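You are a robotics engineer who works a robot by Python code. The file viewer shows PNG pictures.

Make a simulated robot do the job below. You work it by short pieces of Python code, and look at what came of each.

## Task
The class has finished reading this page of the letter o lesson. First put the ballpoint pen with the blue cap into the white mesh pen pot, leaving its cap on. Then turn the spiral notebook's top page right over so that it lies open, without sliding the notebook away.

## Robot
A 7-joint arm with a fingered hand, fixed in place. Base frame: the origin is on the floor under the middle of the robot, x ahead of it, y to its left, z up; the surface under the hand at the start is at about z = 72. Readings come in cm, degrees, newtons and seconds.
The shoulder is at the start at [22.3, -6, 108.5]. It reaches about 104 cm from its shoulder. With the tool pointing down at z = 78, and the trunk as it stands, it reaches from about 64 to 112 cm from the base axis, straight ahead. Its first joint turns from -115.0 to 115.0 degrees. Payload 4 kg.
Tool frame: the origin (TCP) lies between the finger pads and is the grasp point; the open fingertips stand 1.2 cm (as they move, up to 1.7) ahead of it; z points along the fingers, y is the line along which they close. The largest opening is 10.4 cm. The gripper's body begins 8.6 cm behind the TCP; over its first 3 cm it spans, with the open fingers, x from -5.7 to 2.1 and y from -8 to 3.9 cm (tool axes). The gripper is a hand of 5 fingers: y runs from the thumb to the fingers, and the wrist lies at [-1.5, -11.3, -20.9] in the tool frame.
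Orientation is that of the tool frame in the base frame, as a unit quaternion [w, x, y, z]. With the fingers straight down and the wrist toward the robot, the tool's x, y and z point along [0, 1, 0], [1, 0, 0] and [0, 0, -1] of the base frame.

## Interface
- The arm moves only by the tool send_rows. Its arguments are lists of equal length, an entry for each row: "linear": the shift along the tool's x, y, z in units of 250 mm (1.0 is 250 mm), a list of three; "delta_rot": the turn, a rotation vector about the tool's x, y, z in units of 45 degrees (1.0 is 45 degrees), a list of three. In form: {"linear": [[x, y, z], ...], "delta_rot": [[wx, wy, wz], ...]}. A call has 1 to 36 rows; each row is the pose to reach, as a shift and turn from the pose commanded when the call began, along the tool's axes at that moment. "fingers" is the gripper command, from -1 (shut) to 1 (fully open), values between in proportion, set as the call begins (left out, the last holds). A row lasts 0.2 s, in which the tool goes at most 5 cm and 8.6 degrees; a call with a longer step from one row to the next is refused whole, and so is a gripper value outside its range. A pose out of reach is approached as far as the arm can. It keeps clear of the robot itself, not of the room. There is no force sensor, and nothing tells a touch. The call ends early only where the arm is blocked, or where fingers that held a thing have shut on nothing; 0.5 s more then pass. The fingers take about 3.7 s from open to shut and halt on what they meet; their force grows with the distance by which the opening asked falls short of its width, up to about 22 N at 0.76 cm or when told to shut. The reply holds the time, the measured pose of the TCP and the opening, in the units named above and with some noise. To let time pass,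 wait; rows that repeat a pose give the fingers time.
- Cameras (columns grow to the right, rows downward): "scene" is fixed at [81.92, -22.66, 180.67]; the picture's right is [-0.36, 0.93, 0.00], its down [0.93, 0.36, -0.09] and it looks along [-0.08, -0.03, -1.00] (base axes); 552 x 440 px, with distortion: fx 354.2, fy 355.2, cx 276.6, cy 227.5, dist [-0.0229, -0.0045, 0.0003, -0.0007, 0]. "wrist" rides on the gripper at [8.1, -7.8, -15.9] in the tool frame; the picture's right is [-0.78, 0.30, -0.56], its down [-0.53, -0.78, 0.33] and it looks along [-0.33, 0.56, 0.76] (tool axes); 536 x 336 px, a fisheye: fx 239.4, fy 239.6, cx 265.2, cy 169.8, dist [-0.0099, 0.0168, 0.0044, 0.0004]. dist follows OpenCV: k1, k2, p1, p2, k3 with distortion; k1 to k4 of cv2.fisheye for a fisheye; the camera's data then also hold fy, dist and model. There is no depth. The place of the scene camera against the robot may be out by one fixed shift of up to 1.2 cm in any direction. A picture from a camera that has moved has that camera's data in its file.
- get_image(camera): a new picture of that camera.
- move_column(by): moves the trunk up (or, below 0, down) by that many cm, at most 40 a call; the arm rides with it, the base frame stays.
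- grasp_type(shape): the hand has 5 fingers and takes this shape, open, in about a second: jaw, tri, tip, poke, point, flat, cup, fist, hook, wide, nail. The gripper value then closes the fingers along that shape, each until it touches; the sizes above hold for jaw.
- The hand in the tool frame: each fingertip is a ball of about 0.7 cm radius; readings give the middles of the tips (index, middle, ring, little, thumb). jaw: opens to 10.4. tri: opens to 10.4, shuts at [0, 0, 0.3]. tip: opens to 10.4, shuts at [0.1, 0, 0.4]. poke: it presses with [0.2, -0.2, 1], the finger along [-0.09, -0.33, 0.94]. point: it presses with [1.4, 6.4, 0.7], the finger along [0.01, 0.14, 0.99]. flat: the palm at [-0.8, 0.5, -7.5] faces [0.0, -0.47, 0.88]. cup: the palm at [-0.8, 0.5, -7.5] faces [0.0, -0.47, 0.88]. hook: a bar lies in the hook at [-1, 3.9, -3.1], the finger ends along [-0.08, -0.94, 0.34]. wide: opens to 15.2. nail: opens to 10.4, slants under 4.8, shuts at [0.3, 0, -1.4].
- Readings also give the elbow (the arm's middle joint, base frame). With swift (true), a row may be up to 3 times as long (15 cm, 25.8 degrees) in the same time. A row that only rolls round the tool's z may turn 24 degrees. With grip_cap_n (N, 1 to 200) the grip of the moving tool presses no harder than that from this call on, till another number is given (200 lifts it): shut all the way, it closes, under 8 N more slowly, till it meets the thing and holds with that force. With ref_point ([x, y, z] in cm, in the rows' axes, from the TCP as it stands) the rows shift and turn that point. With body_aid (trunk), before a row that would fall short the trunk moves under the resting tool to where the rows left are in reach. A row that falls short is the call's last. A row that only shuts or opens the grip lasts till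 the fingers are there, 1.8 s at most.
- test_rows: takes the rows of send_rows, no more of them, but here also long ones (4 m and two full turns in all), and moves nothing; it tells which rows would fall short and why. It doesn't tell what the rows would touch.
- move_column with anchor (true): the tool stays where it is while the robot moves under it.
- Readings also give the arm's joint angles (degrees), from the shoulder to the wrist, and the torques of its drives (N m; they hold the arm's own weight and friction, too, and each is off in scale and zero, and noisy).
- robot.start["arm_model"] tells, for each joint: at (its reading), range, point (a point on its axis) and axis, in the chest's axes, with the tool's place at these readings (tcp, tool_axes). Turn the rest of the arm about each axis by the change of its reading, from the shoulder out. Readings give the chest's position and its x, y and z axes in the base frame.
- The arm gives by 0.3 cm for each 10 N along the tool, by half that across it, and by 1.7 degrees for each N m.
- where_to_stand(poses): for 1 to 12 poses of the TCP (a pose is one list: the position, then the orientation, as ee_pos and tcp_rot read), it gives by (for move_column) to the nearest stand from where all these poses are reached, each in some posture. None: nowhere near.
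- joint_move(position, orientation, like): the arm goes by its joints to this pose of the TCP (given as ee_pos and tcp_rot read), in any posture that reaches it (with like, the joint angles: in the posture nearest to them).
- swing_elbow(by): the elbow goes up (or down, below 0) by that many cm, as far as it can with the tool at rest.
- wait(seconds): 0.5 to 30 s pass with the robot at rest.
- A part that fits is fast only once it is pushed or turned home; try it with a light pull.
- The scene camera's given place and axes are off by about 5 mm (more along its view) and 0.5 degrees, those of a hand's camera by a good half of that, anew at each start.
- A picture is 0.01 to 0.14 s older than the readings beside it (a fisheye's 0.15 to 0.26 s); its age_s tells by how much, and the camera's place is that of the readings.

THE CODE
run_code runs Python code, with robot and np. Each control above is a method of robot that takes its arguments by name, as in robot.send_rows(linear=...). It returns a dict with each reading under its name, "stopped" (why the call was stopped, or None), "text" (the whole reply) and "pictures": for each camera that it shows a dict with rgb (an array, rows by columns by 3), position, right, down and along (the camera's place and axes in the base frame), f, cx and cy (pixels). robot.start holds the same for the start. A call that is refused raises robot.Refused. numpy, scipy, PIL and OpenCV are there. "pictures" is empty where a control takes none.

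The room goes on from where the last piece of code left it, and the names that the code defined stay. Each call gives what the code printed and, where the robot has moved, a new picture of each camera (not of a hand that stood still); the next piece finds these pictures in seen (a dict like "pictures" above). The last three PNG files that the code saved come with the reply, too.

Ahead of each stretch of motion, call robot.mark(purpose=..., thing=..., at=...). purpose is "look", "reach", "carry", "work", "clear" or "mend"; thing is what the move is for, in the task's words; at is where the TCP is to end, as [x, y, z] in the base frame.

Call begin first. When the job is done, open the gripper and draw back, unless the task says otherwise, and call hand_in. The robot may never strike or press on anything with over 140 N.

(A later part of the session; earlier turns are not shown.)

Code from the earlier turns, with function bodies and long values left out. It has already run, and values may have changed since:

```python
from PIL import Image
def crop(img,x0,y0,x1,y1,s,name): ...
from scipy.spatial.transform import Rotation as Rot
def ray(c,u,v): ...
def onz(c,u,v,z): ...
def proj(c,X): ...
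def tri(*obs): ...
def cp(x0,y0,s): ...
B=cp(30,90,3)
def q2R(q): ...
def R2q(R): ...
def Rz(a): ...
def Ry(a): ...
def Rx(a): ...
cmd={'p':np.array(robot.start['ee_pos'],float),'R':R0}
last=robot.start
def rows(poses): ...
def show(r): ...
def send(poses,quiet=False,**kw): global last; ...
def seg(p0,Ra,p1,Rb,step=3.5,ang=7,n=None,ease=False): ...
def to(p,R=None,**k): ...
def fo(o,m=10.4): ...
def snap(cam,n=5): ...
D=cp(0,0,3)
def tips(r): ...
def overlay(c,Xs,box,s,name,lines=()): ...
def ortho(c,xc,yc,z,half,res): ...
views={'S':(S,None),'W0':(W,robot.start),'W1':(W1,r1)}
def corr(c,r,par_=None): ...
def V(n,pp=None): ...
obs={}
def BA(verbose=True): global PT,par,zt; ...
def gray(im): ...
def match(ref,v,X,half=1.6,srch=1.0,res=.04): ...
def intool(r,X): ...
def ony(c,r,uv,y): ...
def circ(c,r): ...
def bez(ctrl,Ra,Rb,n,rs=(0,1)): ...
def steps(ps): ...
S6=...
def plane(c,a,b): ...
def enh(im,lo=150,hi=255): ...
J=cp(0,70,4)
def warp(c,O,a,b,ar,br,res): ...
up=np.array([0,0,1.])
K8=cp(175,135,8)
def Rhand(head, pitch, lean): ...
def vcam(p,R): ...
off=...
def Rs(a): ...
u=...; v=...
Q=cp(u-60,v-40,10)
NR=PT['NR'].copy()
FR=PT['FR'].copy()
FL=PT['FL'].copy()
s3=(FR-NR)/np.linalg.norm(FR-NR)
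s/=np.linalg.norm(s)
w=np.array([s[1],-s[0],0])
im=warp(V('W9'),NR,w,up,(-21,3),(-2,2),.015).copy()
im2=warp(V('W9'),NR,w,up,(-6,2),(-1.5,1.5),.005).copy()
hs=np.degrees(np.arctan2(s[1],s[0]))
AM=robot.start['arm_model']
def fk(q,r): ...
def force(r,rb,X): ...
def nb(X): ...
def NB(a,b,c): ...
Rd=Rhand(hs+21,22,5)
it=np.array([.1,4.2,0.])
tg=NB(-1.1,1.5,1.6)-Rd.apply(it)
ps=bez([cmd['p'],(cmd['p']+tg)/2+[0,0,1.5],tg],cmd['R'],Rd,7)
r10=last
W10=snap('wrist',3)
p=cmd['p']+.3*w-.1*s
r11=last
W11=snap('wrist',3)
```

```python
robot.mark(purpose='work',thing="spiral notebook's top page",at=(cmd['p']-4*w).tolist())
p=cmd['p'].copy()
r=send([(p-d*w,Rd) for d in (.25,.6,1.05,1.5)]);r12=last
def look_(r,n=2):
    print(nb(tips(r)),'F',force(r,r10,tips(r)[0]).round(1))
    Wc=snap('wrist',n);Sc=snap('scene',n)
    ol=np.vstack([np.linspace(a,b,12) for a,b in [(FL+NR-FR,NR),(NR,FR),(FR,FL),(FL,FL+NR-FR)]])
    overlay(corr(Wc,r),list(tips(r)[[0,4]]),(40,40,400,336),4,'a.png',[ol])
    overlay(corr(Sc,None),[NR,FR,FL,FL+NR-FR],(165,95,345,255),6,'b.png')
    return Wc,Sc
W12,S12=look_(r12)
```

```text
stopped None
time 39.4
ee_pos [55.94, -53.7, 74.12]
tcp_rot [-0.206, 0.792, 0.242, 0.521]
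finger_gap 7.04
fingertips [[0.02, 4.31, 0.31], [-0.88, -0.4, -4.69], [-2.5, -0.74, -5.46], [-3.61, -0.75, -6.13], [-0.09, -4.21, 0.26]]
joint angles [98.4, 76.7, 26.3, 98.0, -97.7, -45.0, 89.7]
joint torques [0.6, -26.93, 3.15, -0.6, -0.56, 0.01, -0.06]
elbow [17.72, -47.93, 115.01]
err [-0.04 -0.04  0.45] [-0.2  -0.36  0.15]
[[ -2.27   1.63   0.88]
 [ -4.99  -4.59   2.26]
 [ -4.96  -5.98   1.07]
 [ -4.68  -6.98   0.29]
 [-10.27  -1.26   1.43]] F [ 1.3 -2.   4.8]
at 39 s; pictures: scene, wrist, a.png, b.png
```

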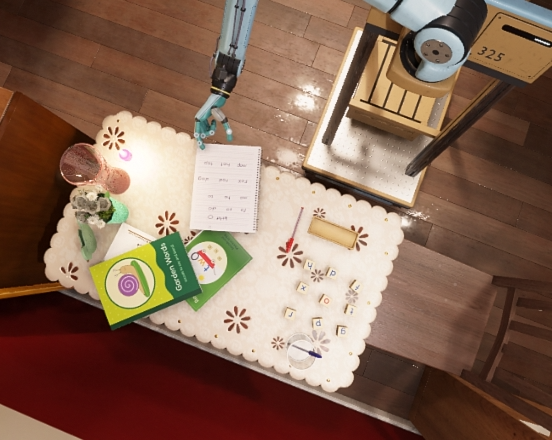

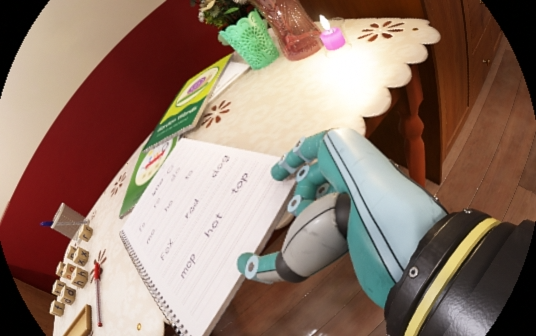

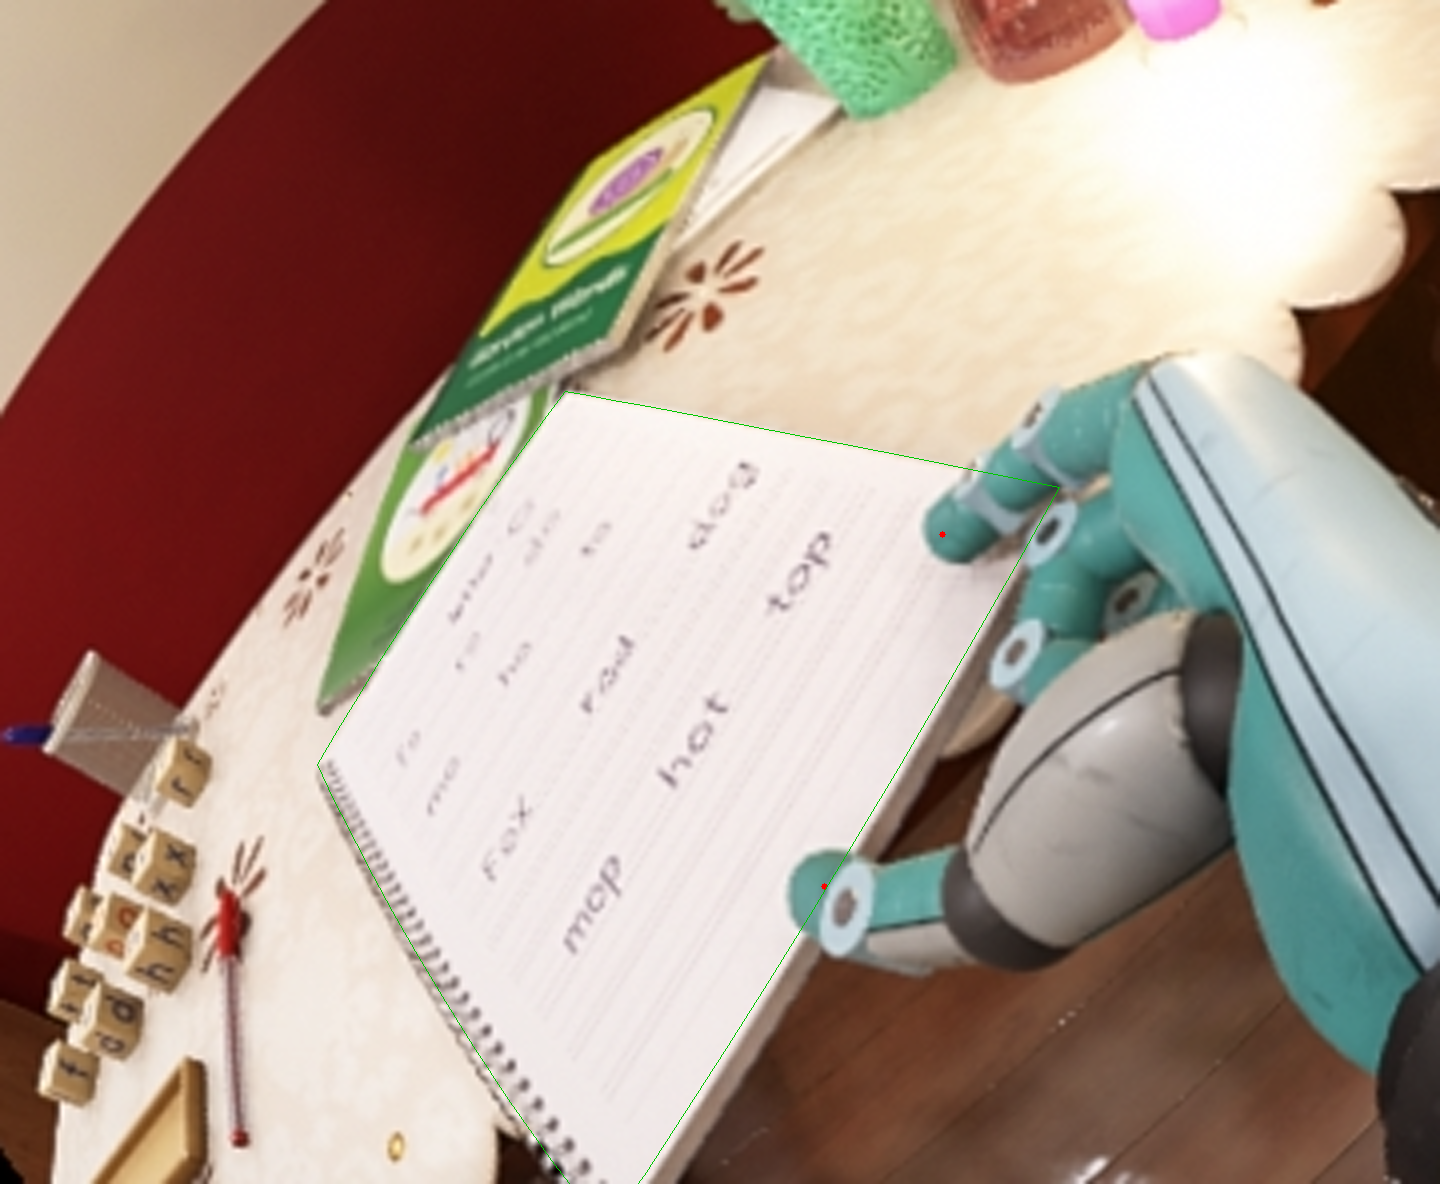

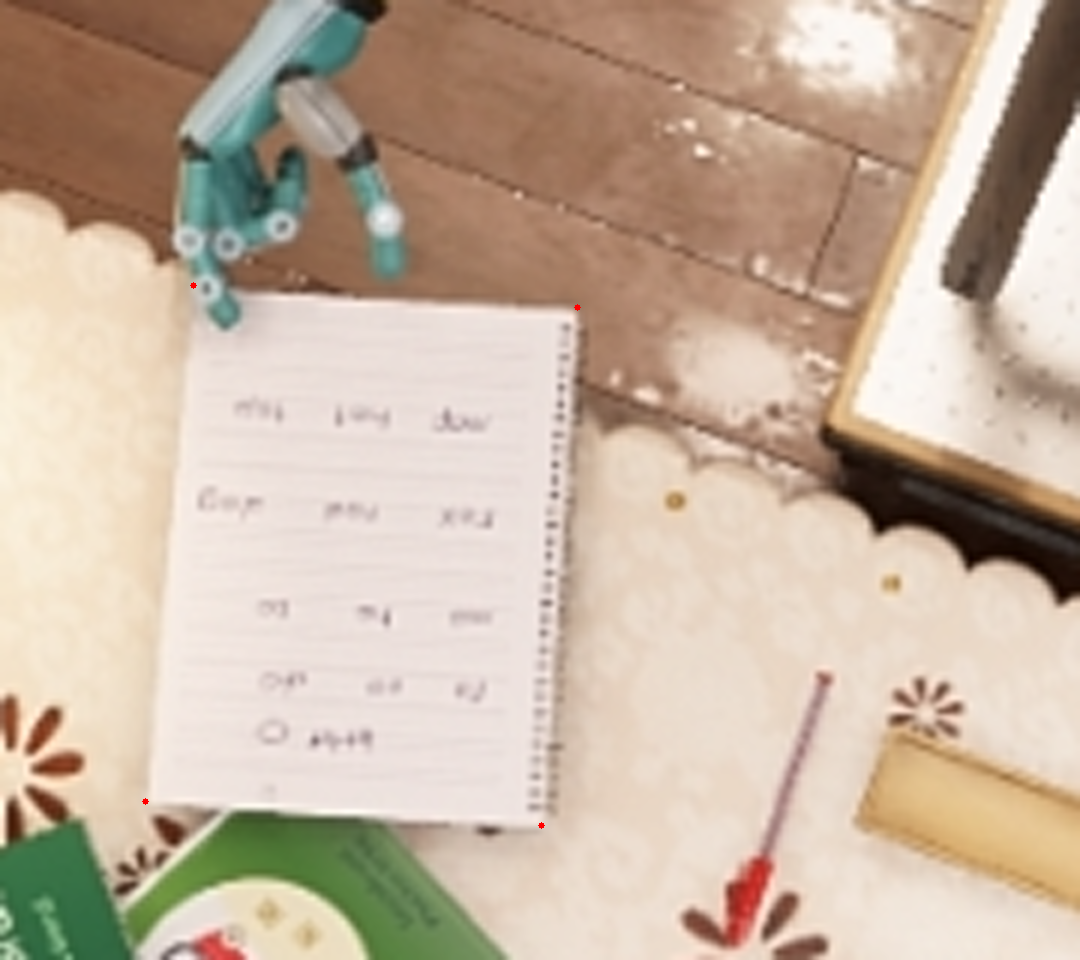

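```python
it=np.array([0.,4.2,.3])
Re=Rhand(hs+15,35,5)
def ip(a,b,c,R): return (NB(a,b,c)-R.apply(it)-off,R)
off=np.array([-.1,.1,.15])
sl=lambda Ra_,Rb_,t:Ra_*Rot.from_rotvec((Ra_.inv()*Rb_).as_rotvec()*t)
hand=np.array([[0,4.2,.3],[.2,4.8,-1.7],[.4,5,-4.2],[0,-4.3,.24],[-1.2,3.0,-2.9],[-1,.4,-2.8],[-2.9,2.6,-3.7],[-2.7,.2,-3.6],[-4.5,2,-5],[-5,3.1,-8.6]])
ps=[ip(-2.2,1.6,1.3,sl(Rd,Re,.1)),ip(-.8,1.8,1.6,sl(Rd,Re,.4)),ip(.7,2.1,1.4,sl(Rd,Re,.75)),ip(1.4,2.3,.7,Re),ip(1.35,2.3,.15,Re),ip(1.1,2.3,.03,Re)]
print(nb(ps[-1][0]+off+Re.apply(hand)))
robot.mark(purpose='reach',thing="spiral notebook's top page",at=ps[-1][0].tolist())
r=send(ps);r13=last
W13,S13=look_(r13)
```

```text
[[ 1.1   2.3   0.03]
 [ 2.1   0.96  1.3 ]
 [ 2.81 -0.86  2.88]
 [-7.18  0.47  0.67]
 [ 0.68 -1.17  0.97]
 [-1.88 -1.52  1.26]
 [ 0.57 -2.87  0.07]
 [-1.8  -3.18  0.35]
 [ 0.36 -4.94 -0.45]
 [ 2.23 -7.84  1.13]]
stopped None
time 42.0
ee_pos [58.07, -56.54, 73.44]
tcp_rot [-0.15, 0.862, 0.21, 0.437]
finger_gap 7.03
fingertips [[-0.08, 4.17, 0.21], [-0.88, -0.4, -4.69], [-2.5, -0.74, -5.46], [-3.61, -0.75, -6.13], [0.08, -4.35, 0.17]]
joint angles [95.9, 73.0, 28.7, 100.7, -79.9, -31.4, 74.0]
joint torques [0.32, -27.38, 5.5, -2.14, -0.26, -0.76, -0.17]
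elbow [19.83, -47.26, 117.78]
err [-0.15  0.02  0.26] [ 0.18  0.1  -0.08]
[[ 1.15  2.1   0.12]
 [-2.21 -3.19  2.62]
 [-2.28 -4.8   1.76]
 [-2.08 -5.97  1.24]
 [-7.16  0.38  0.91]] F [-0.8 -0.6  2.2]
at 42 s; pictures: scene, wrist, a.png, b.png
```

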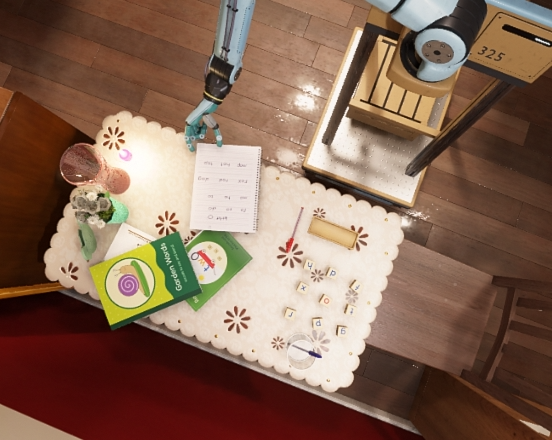

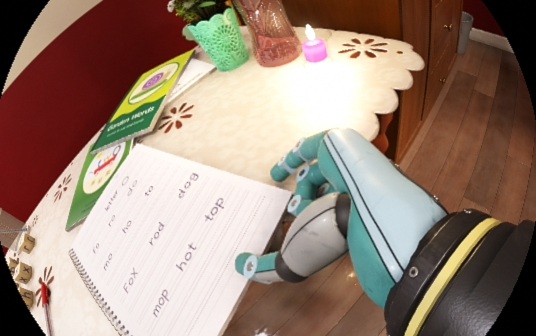

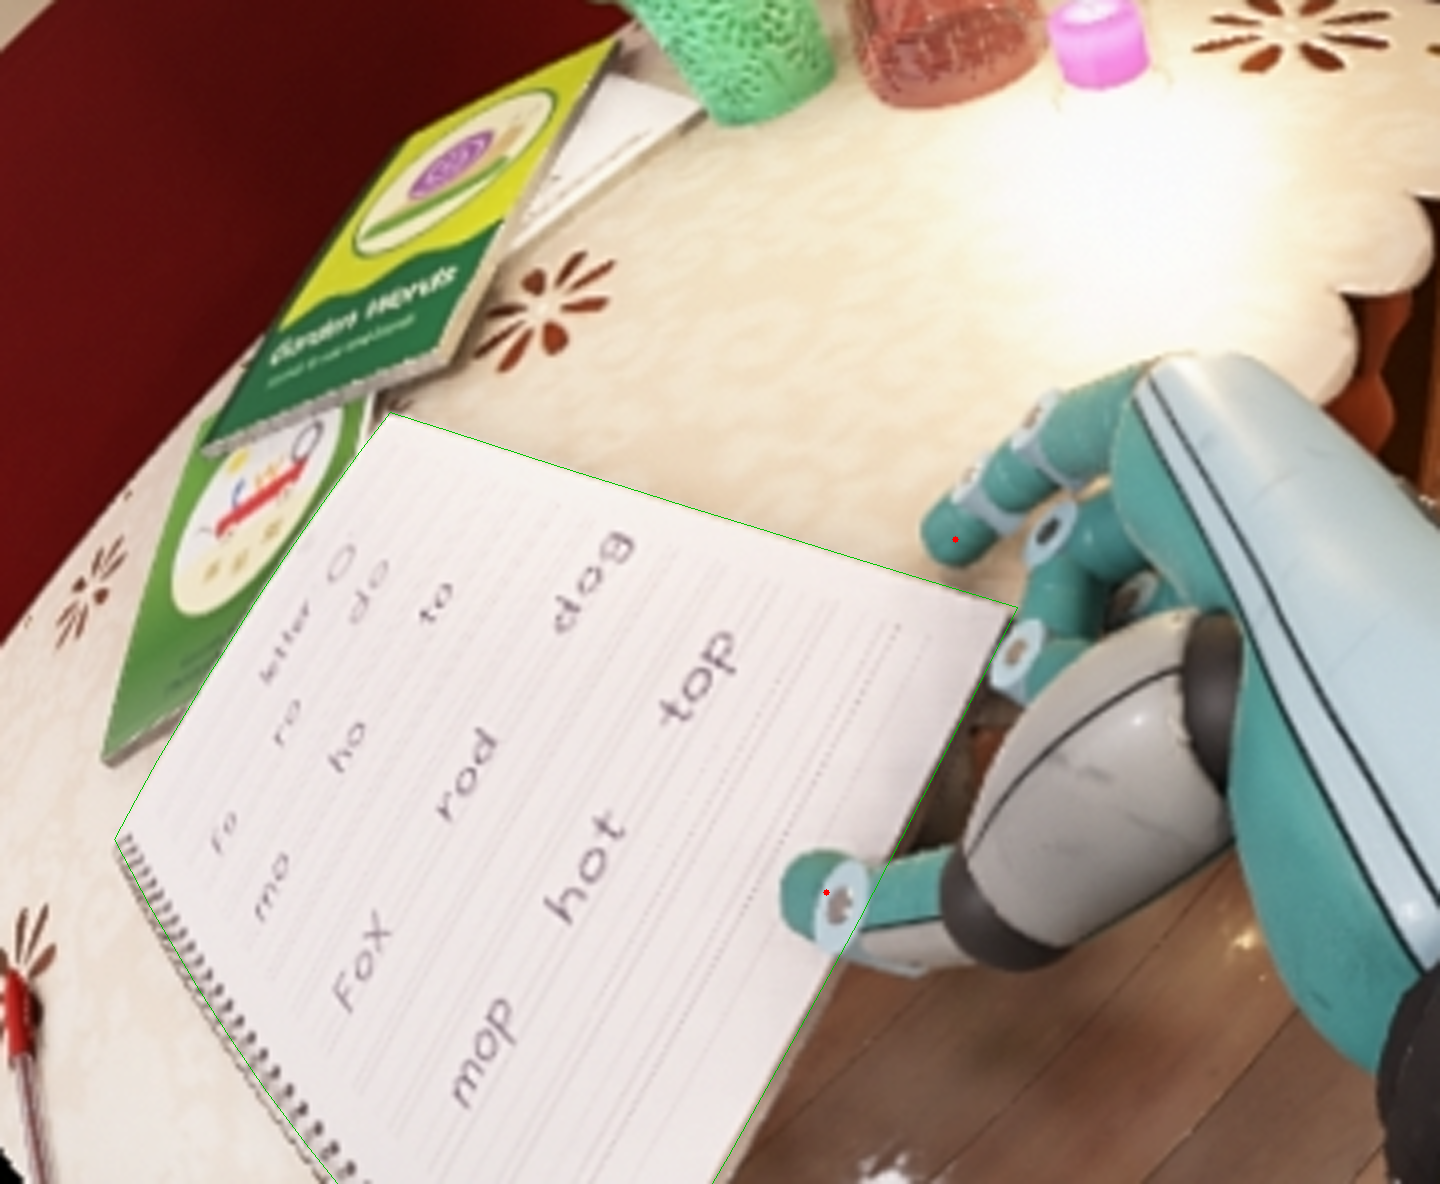

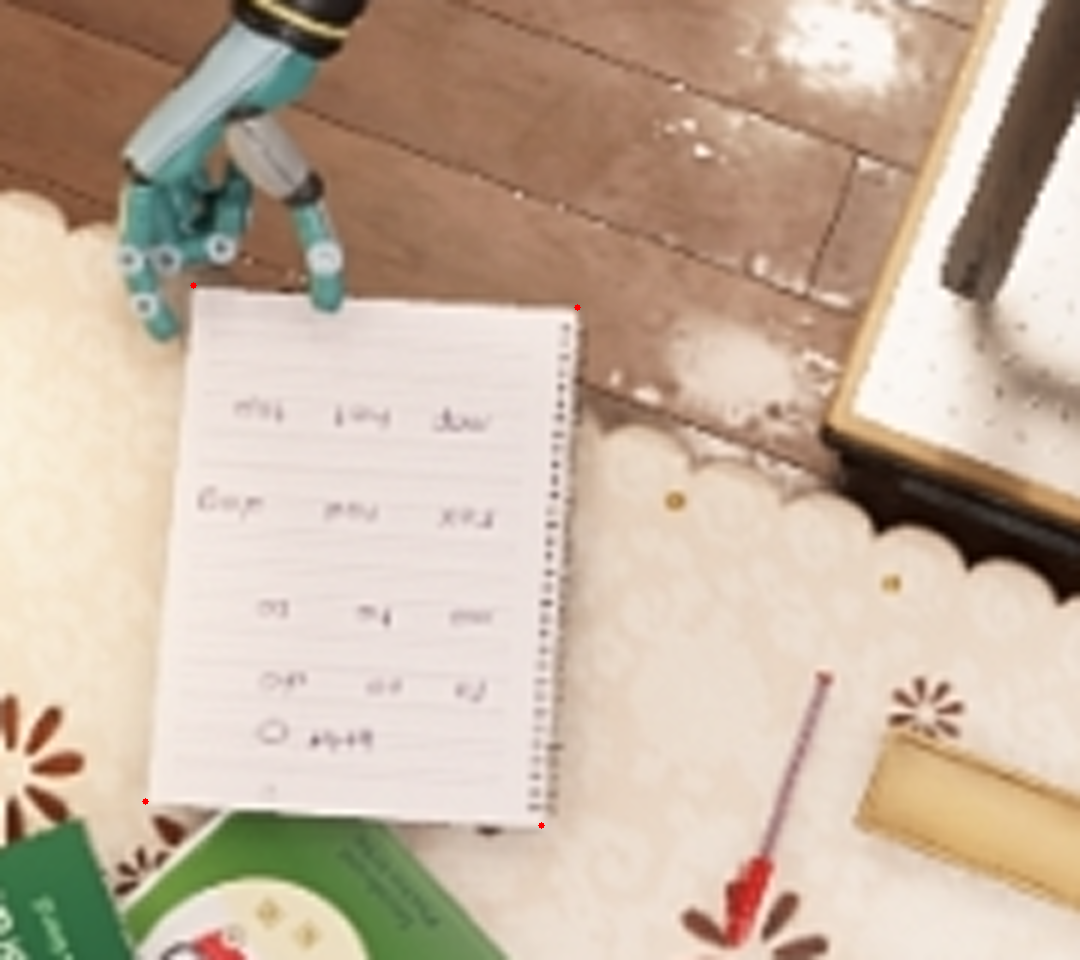

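```python
def Rl(a): return Rot.from_rotvec(s*np.radians(a))*Re   # a>0: thumb up
robot.mark(purpose='work',thing="spiral notebook's top page",at=ip(0,2.3,2.2,Rl(20))[0].tolist())
r=send([ip(.9,2.35,.05,Rl(3)),ip(.6,2.4,.05,Rl(5)),ip(.38,2.4,.05,Rl(6))]);r14=last
r10=r13
W14,S14=look_(r14)
crop(W14['rgb'],240,140,320,220,12,'c.png');
```

```text
stopped None
time 43.2
ee_pos [58.11, -55.88, 73.81]
tcp_rot [-0.195, 0.86, 0.186, 0.432]
finger_gap 7.05
fingertips [[-0.02, 4.36, 0.32], [-0.88, -0.4, -4.69], [-2.5, -0.74, -5.46], [-3.61, -0.75, -6.13], [0.01, -4.28, 0.23]]
joint angles [94.7, 71.6, 27.8, 100.3, -86.5, -29.7, 85.9]
joint torques [0.47, -29.49, 5.31, -1.93, -0.19, -0.85, -0.02]
elbow [20.72, -47.21, 118.58]
err [-0.01  0.03  0.2 ] [ 0.03  0.18 -0.05]
[[ 0.62  2.5   0.03]
 [-2.63 -2.95  2.92]
 [-2.78 -4.56  2.08]
 [-2.64 -5.73  1.54]
 [-7.67  0.64  1.62]] F [ 0.9  0.1 -1.1]
at 43 s; pictures: scene, wrist, a.png, b.png, c.png
```

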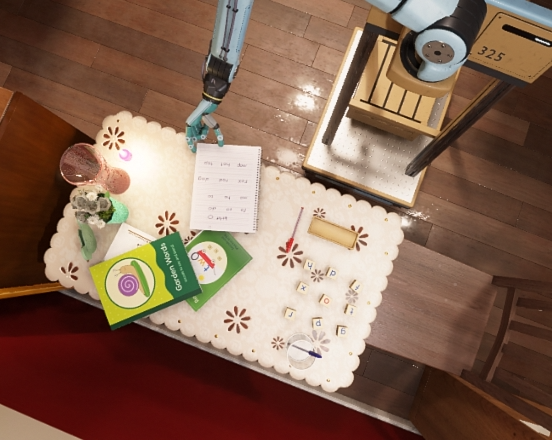

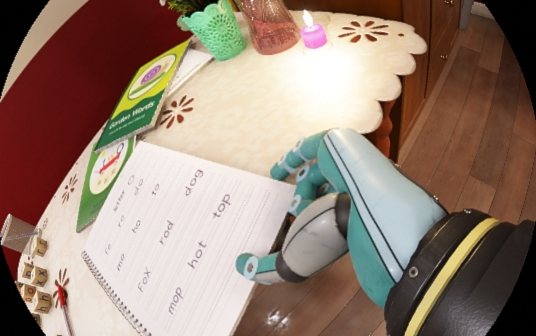

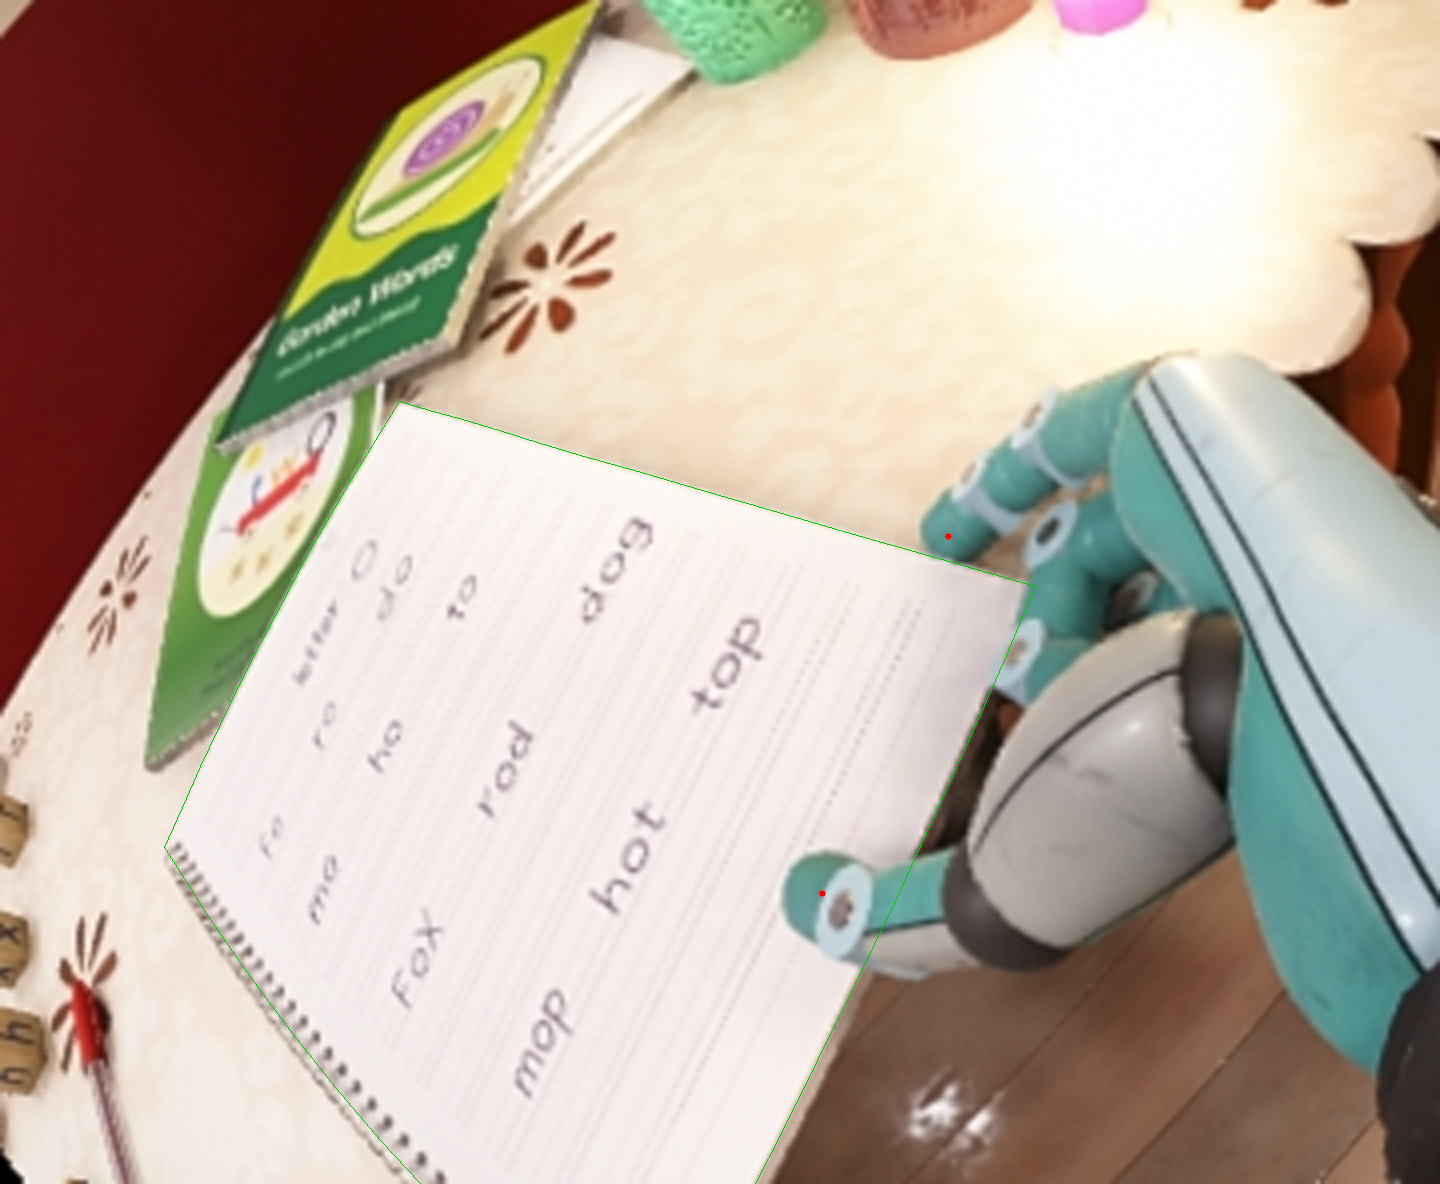

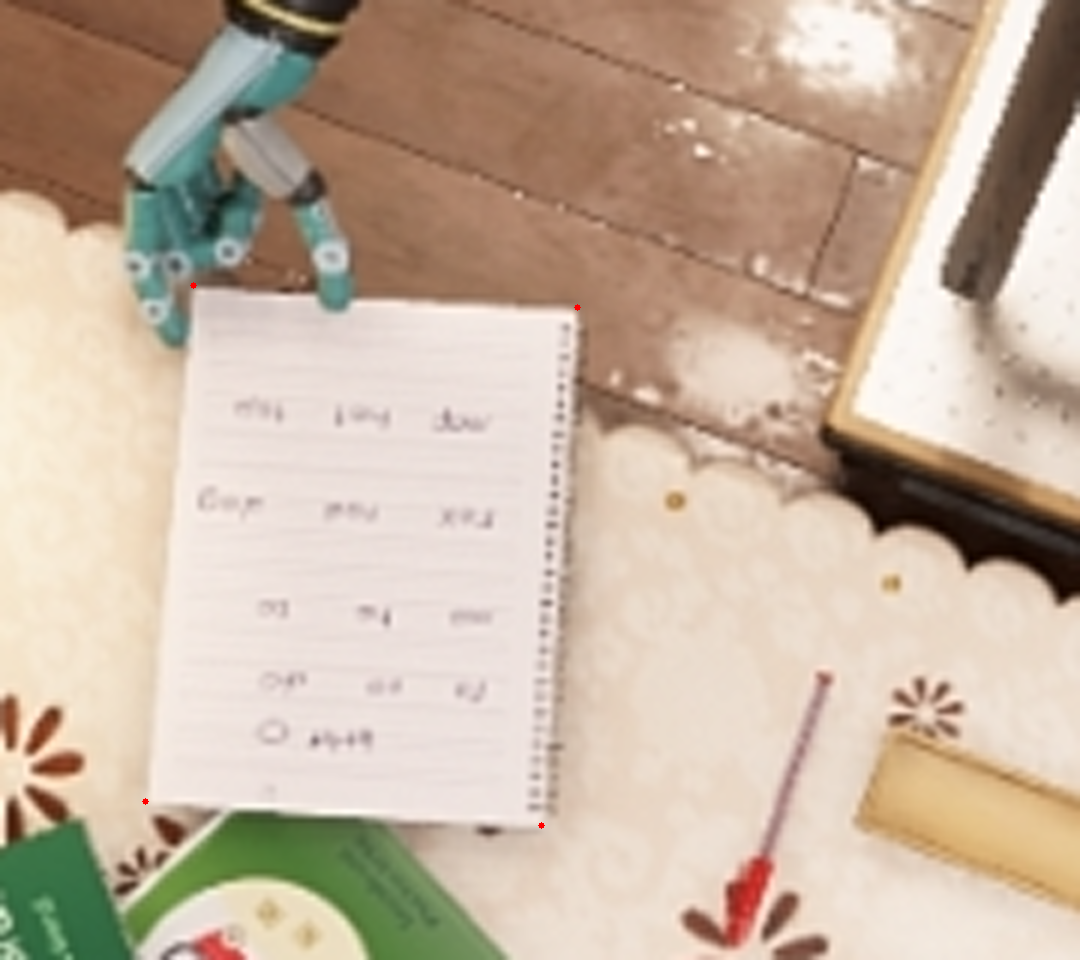

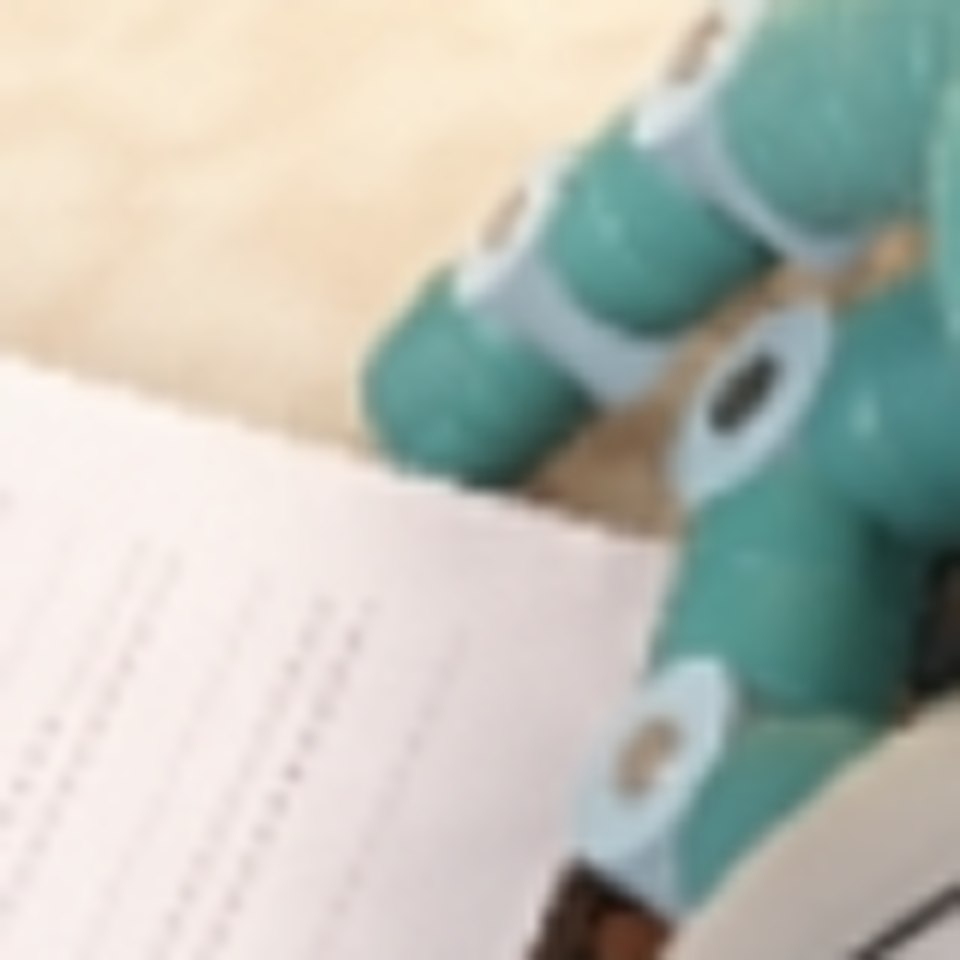

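```python
r=send([ip(a,2.4,h,Rl(ro)) for a,h,ro in [(.22,.12,7),(.12,.4,9),(.02,.85,12),(-.1,1.4,16),(-.25,2.0,20)]]);r15=last
W15,S15=look_(r15,1)
crop(W15['rgb'],240,140,320,220,12,'c.png');
```

```text
stopped None
time 44.7
ee_pos [57.89, -55.54, 76.63]
tcp_rot [-0.299, 0.847, 0.125, 0.421]
finger_gap 7.04
fingertips [[0.03, 4.19, 0.38], [-0.88, -0.4, -4.69], [-2.5, -0.74, -5.46], [-3.61, -0.75, -6.13], [0.01, -4.28, 0.23]]
joint angles [89.1, 65.9, 21.4, 97.9, -104.6, -33.3, 120.1]
joint torques [0.75, -30.27, 3.81, -3.84, 0.03, -0.94, -0.03]
elbow [24.11, -46.11, 122.53]
err [-0.14  0.09  0.13] [ 0.03  0.04 -0.37]
[[-0.28  2.41  1.97]
 [-2.6  -3.07  5.46]
 [-2.97 -4.68  4.68]
 [-2.96 -5.85  4.12]
 [-7.79  0.56  5.42]] F [ 1.7  1.8 -2.8]
at 45 s; pictures: scene, wrist, a.png, b.png, c.png
```

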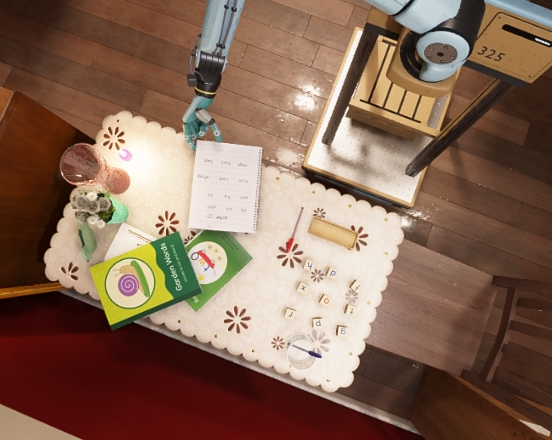

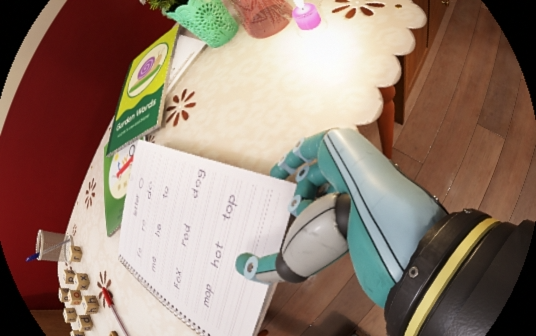

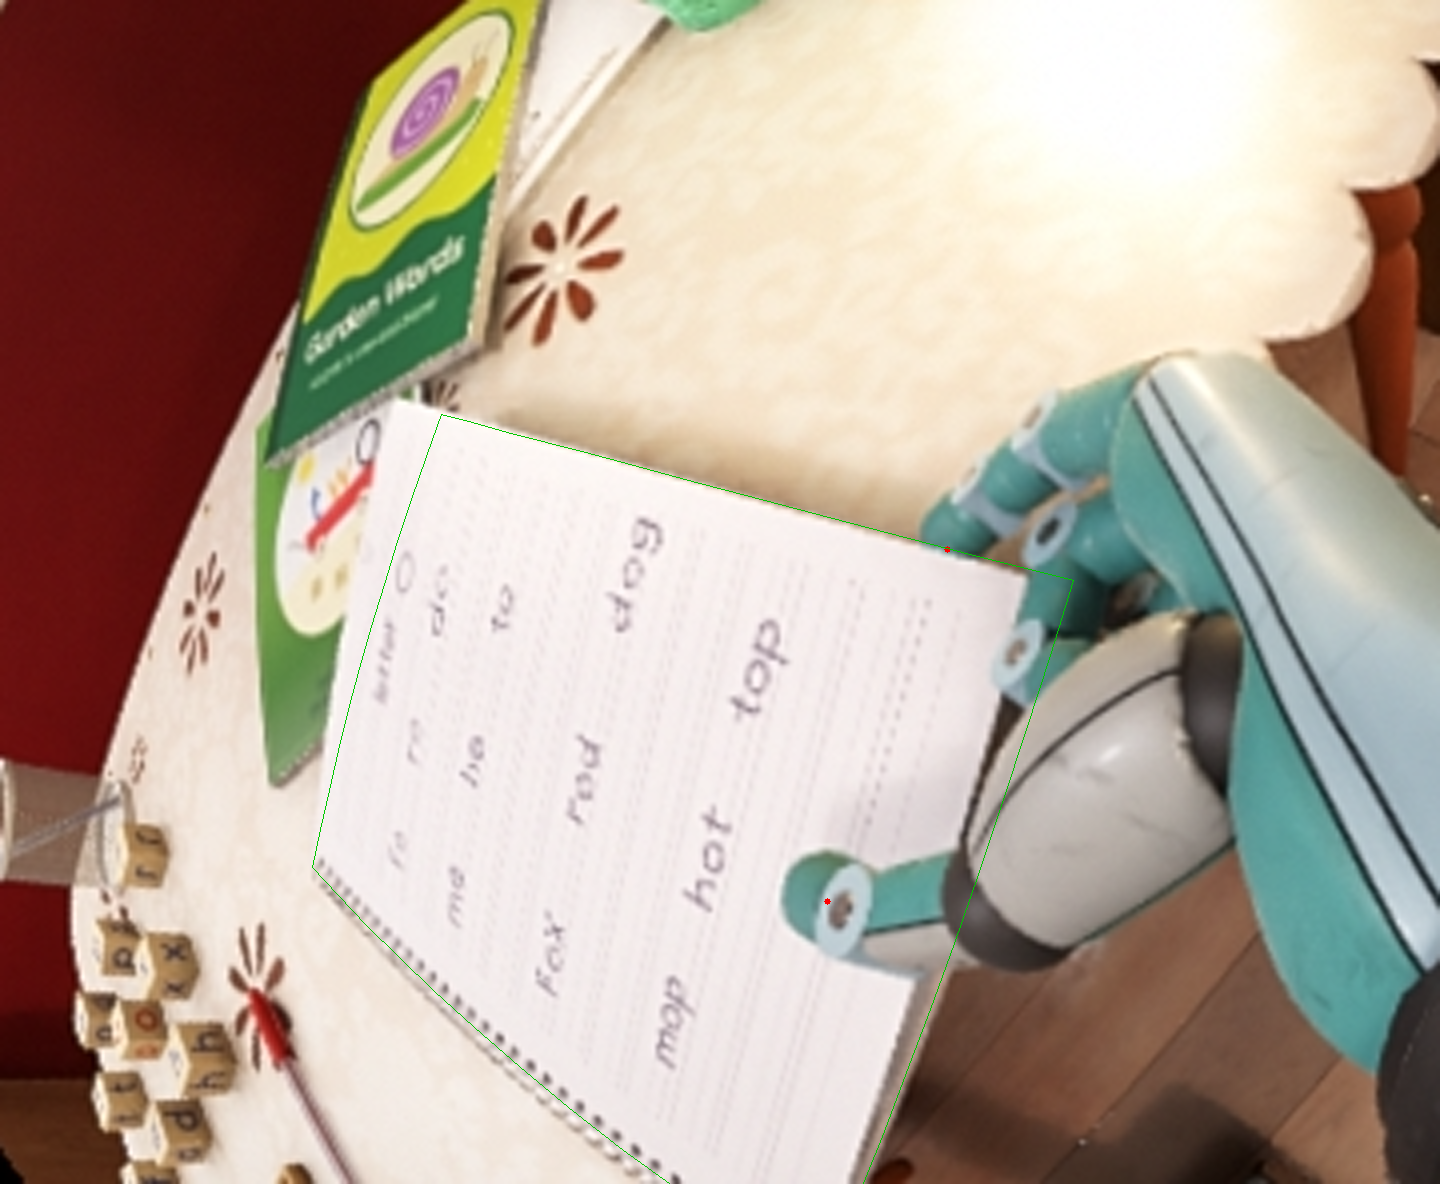

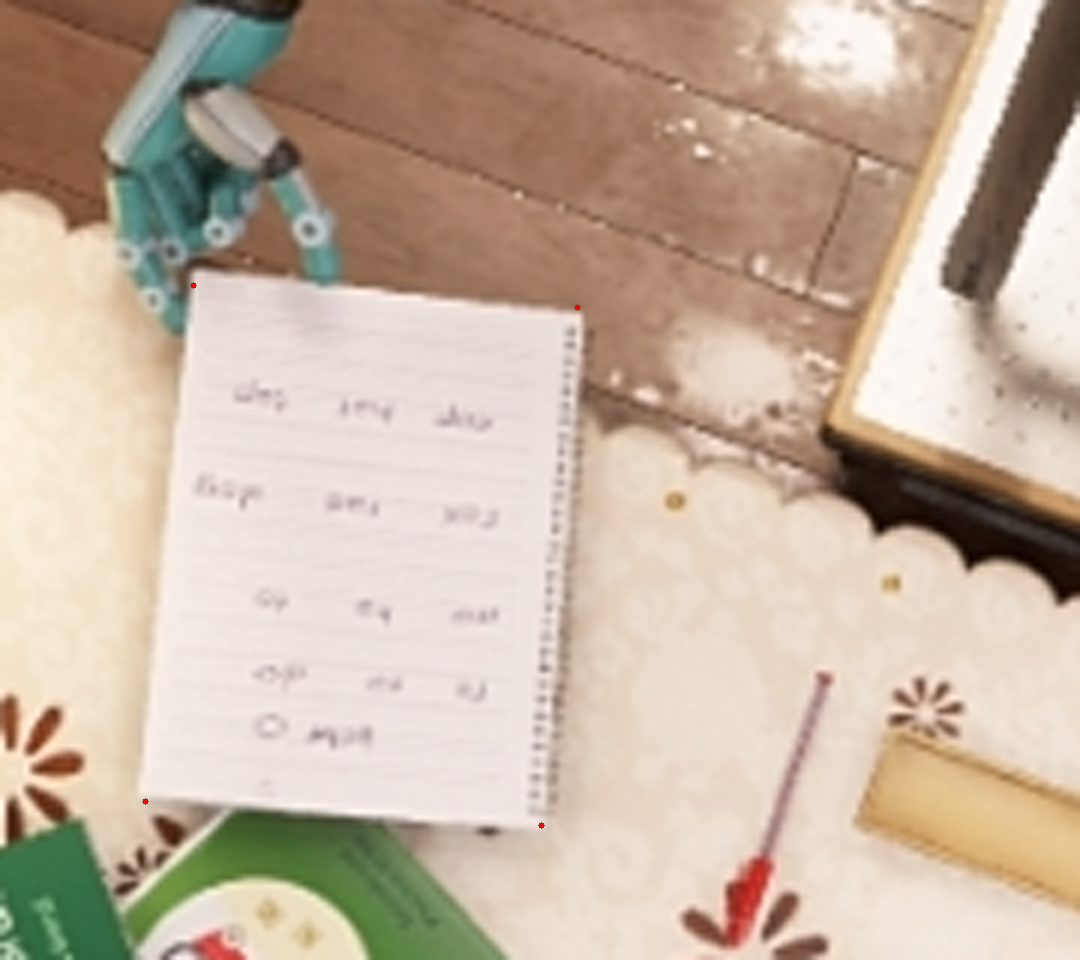

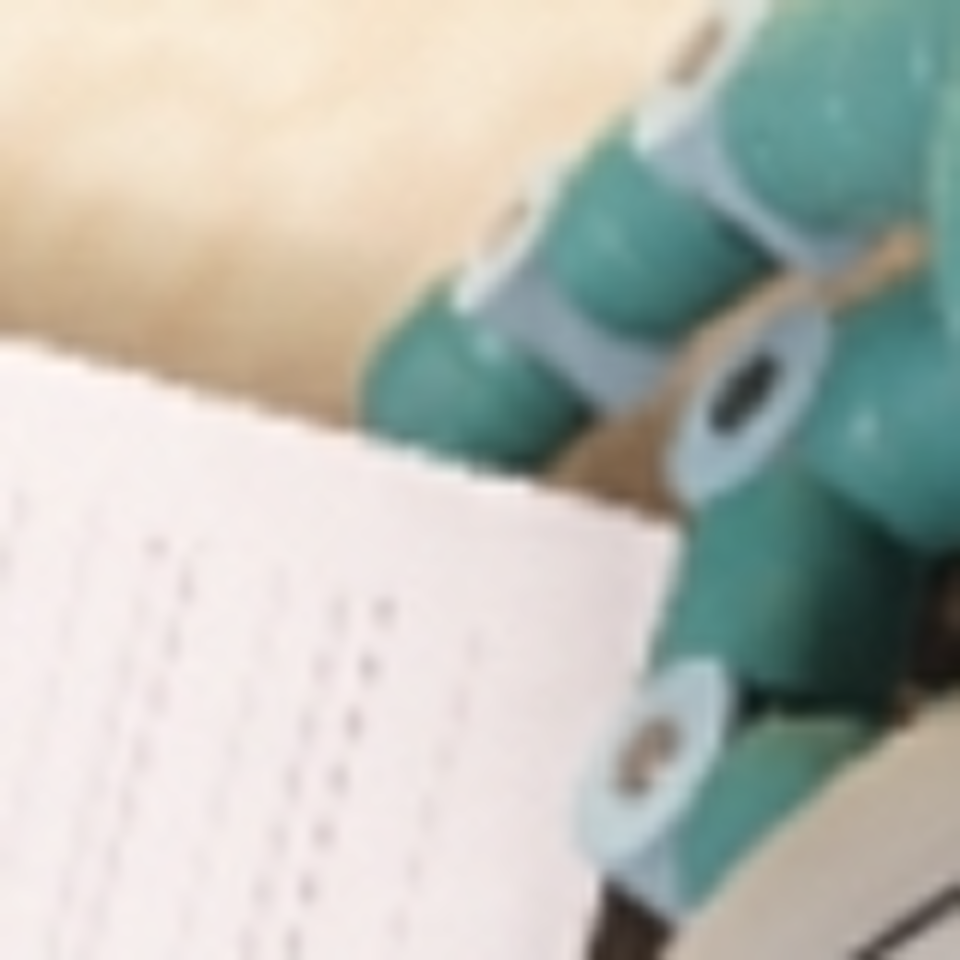

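```python
W15b=snap('wrist',1)
c15=corr(W15b,r15)
NLx=FL+NR-FR
ol=np.linspace(NLx,NR,20)
overlay(c15,[],(225,190,315,336),7,'a.png',[ol,ol-[0,0,.75]]);a=np.array(Image.open('a.png'))
b=crop(W15b['rgb'],225,190,315,336,7,'a.png');c=crop(W14['rgb'],215,190,305,336,7,'a.png')
Image.fromarray(np.hstack([a,b,c])).save('a.png')
M=cp(40,40,4);N_=cp(165,95,6)
print('FR now',nb(tri((c15,*M(393,399)),(corr(S15,None),*N_(141,795)))[0]))
print('NR now',nb(tri((c15,*M(1031,575)),(corr(S15,None),*N_(192,270)))[0]))
```

```text
FR now [[-0.3  26.95  3.42]]
NR now [[-0.47 -0.02  2.47]]
at 45 s; pictures: a.png
```

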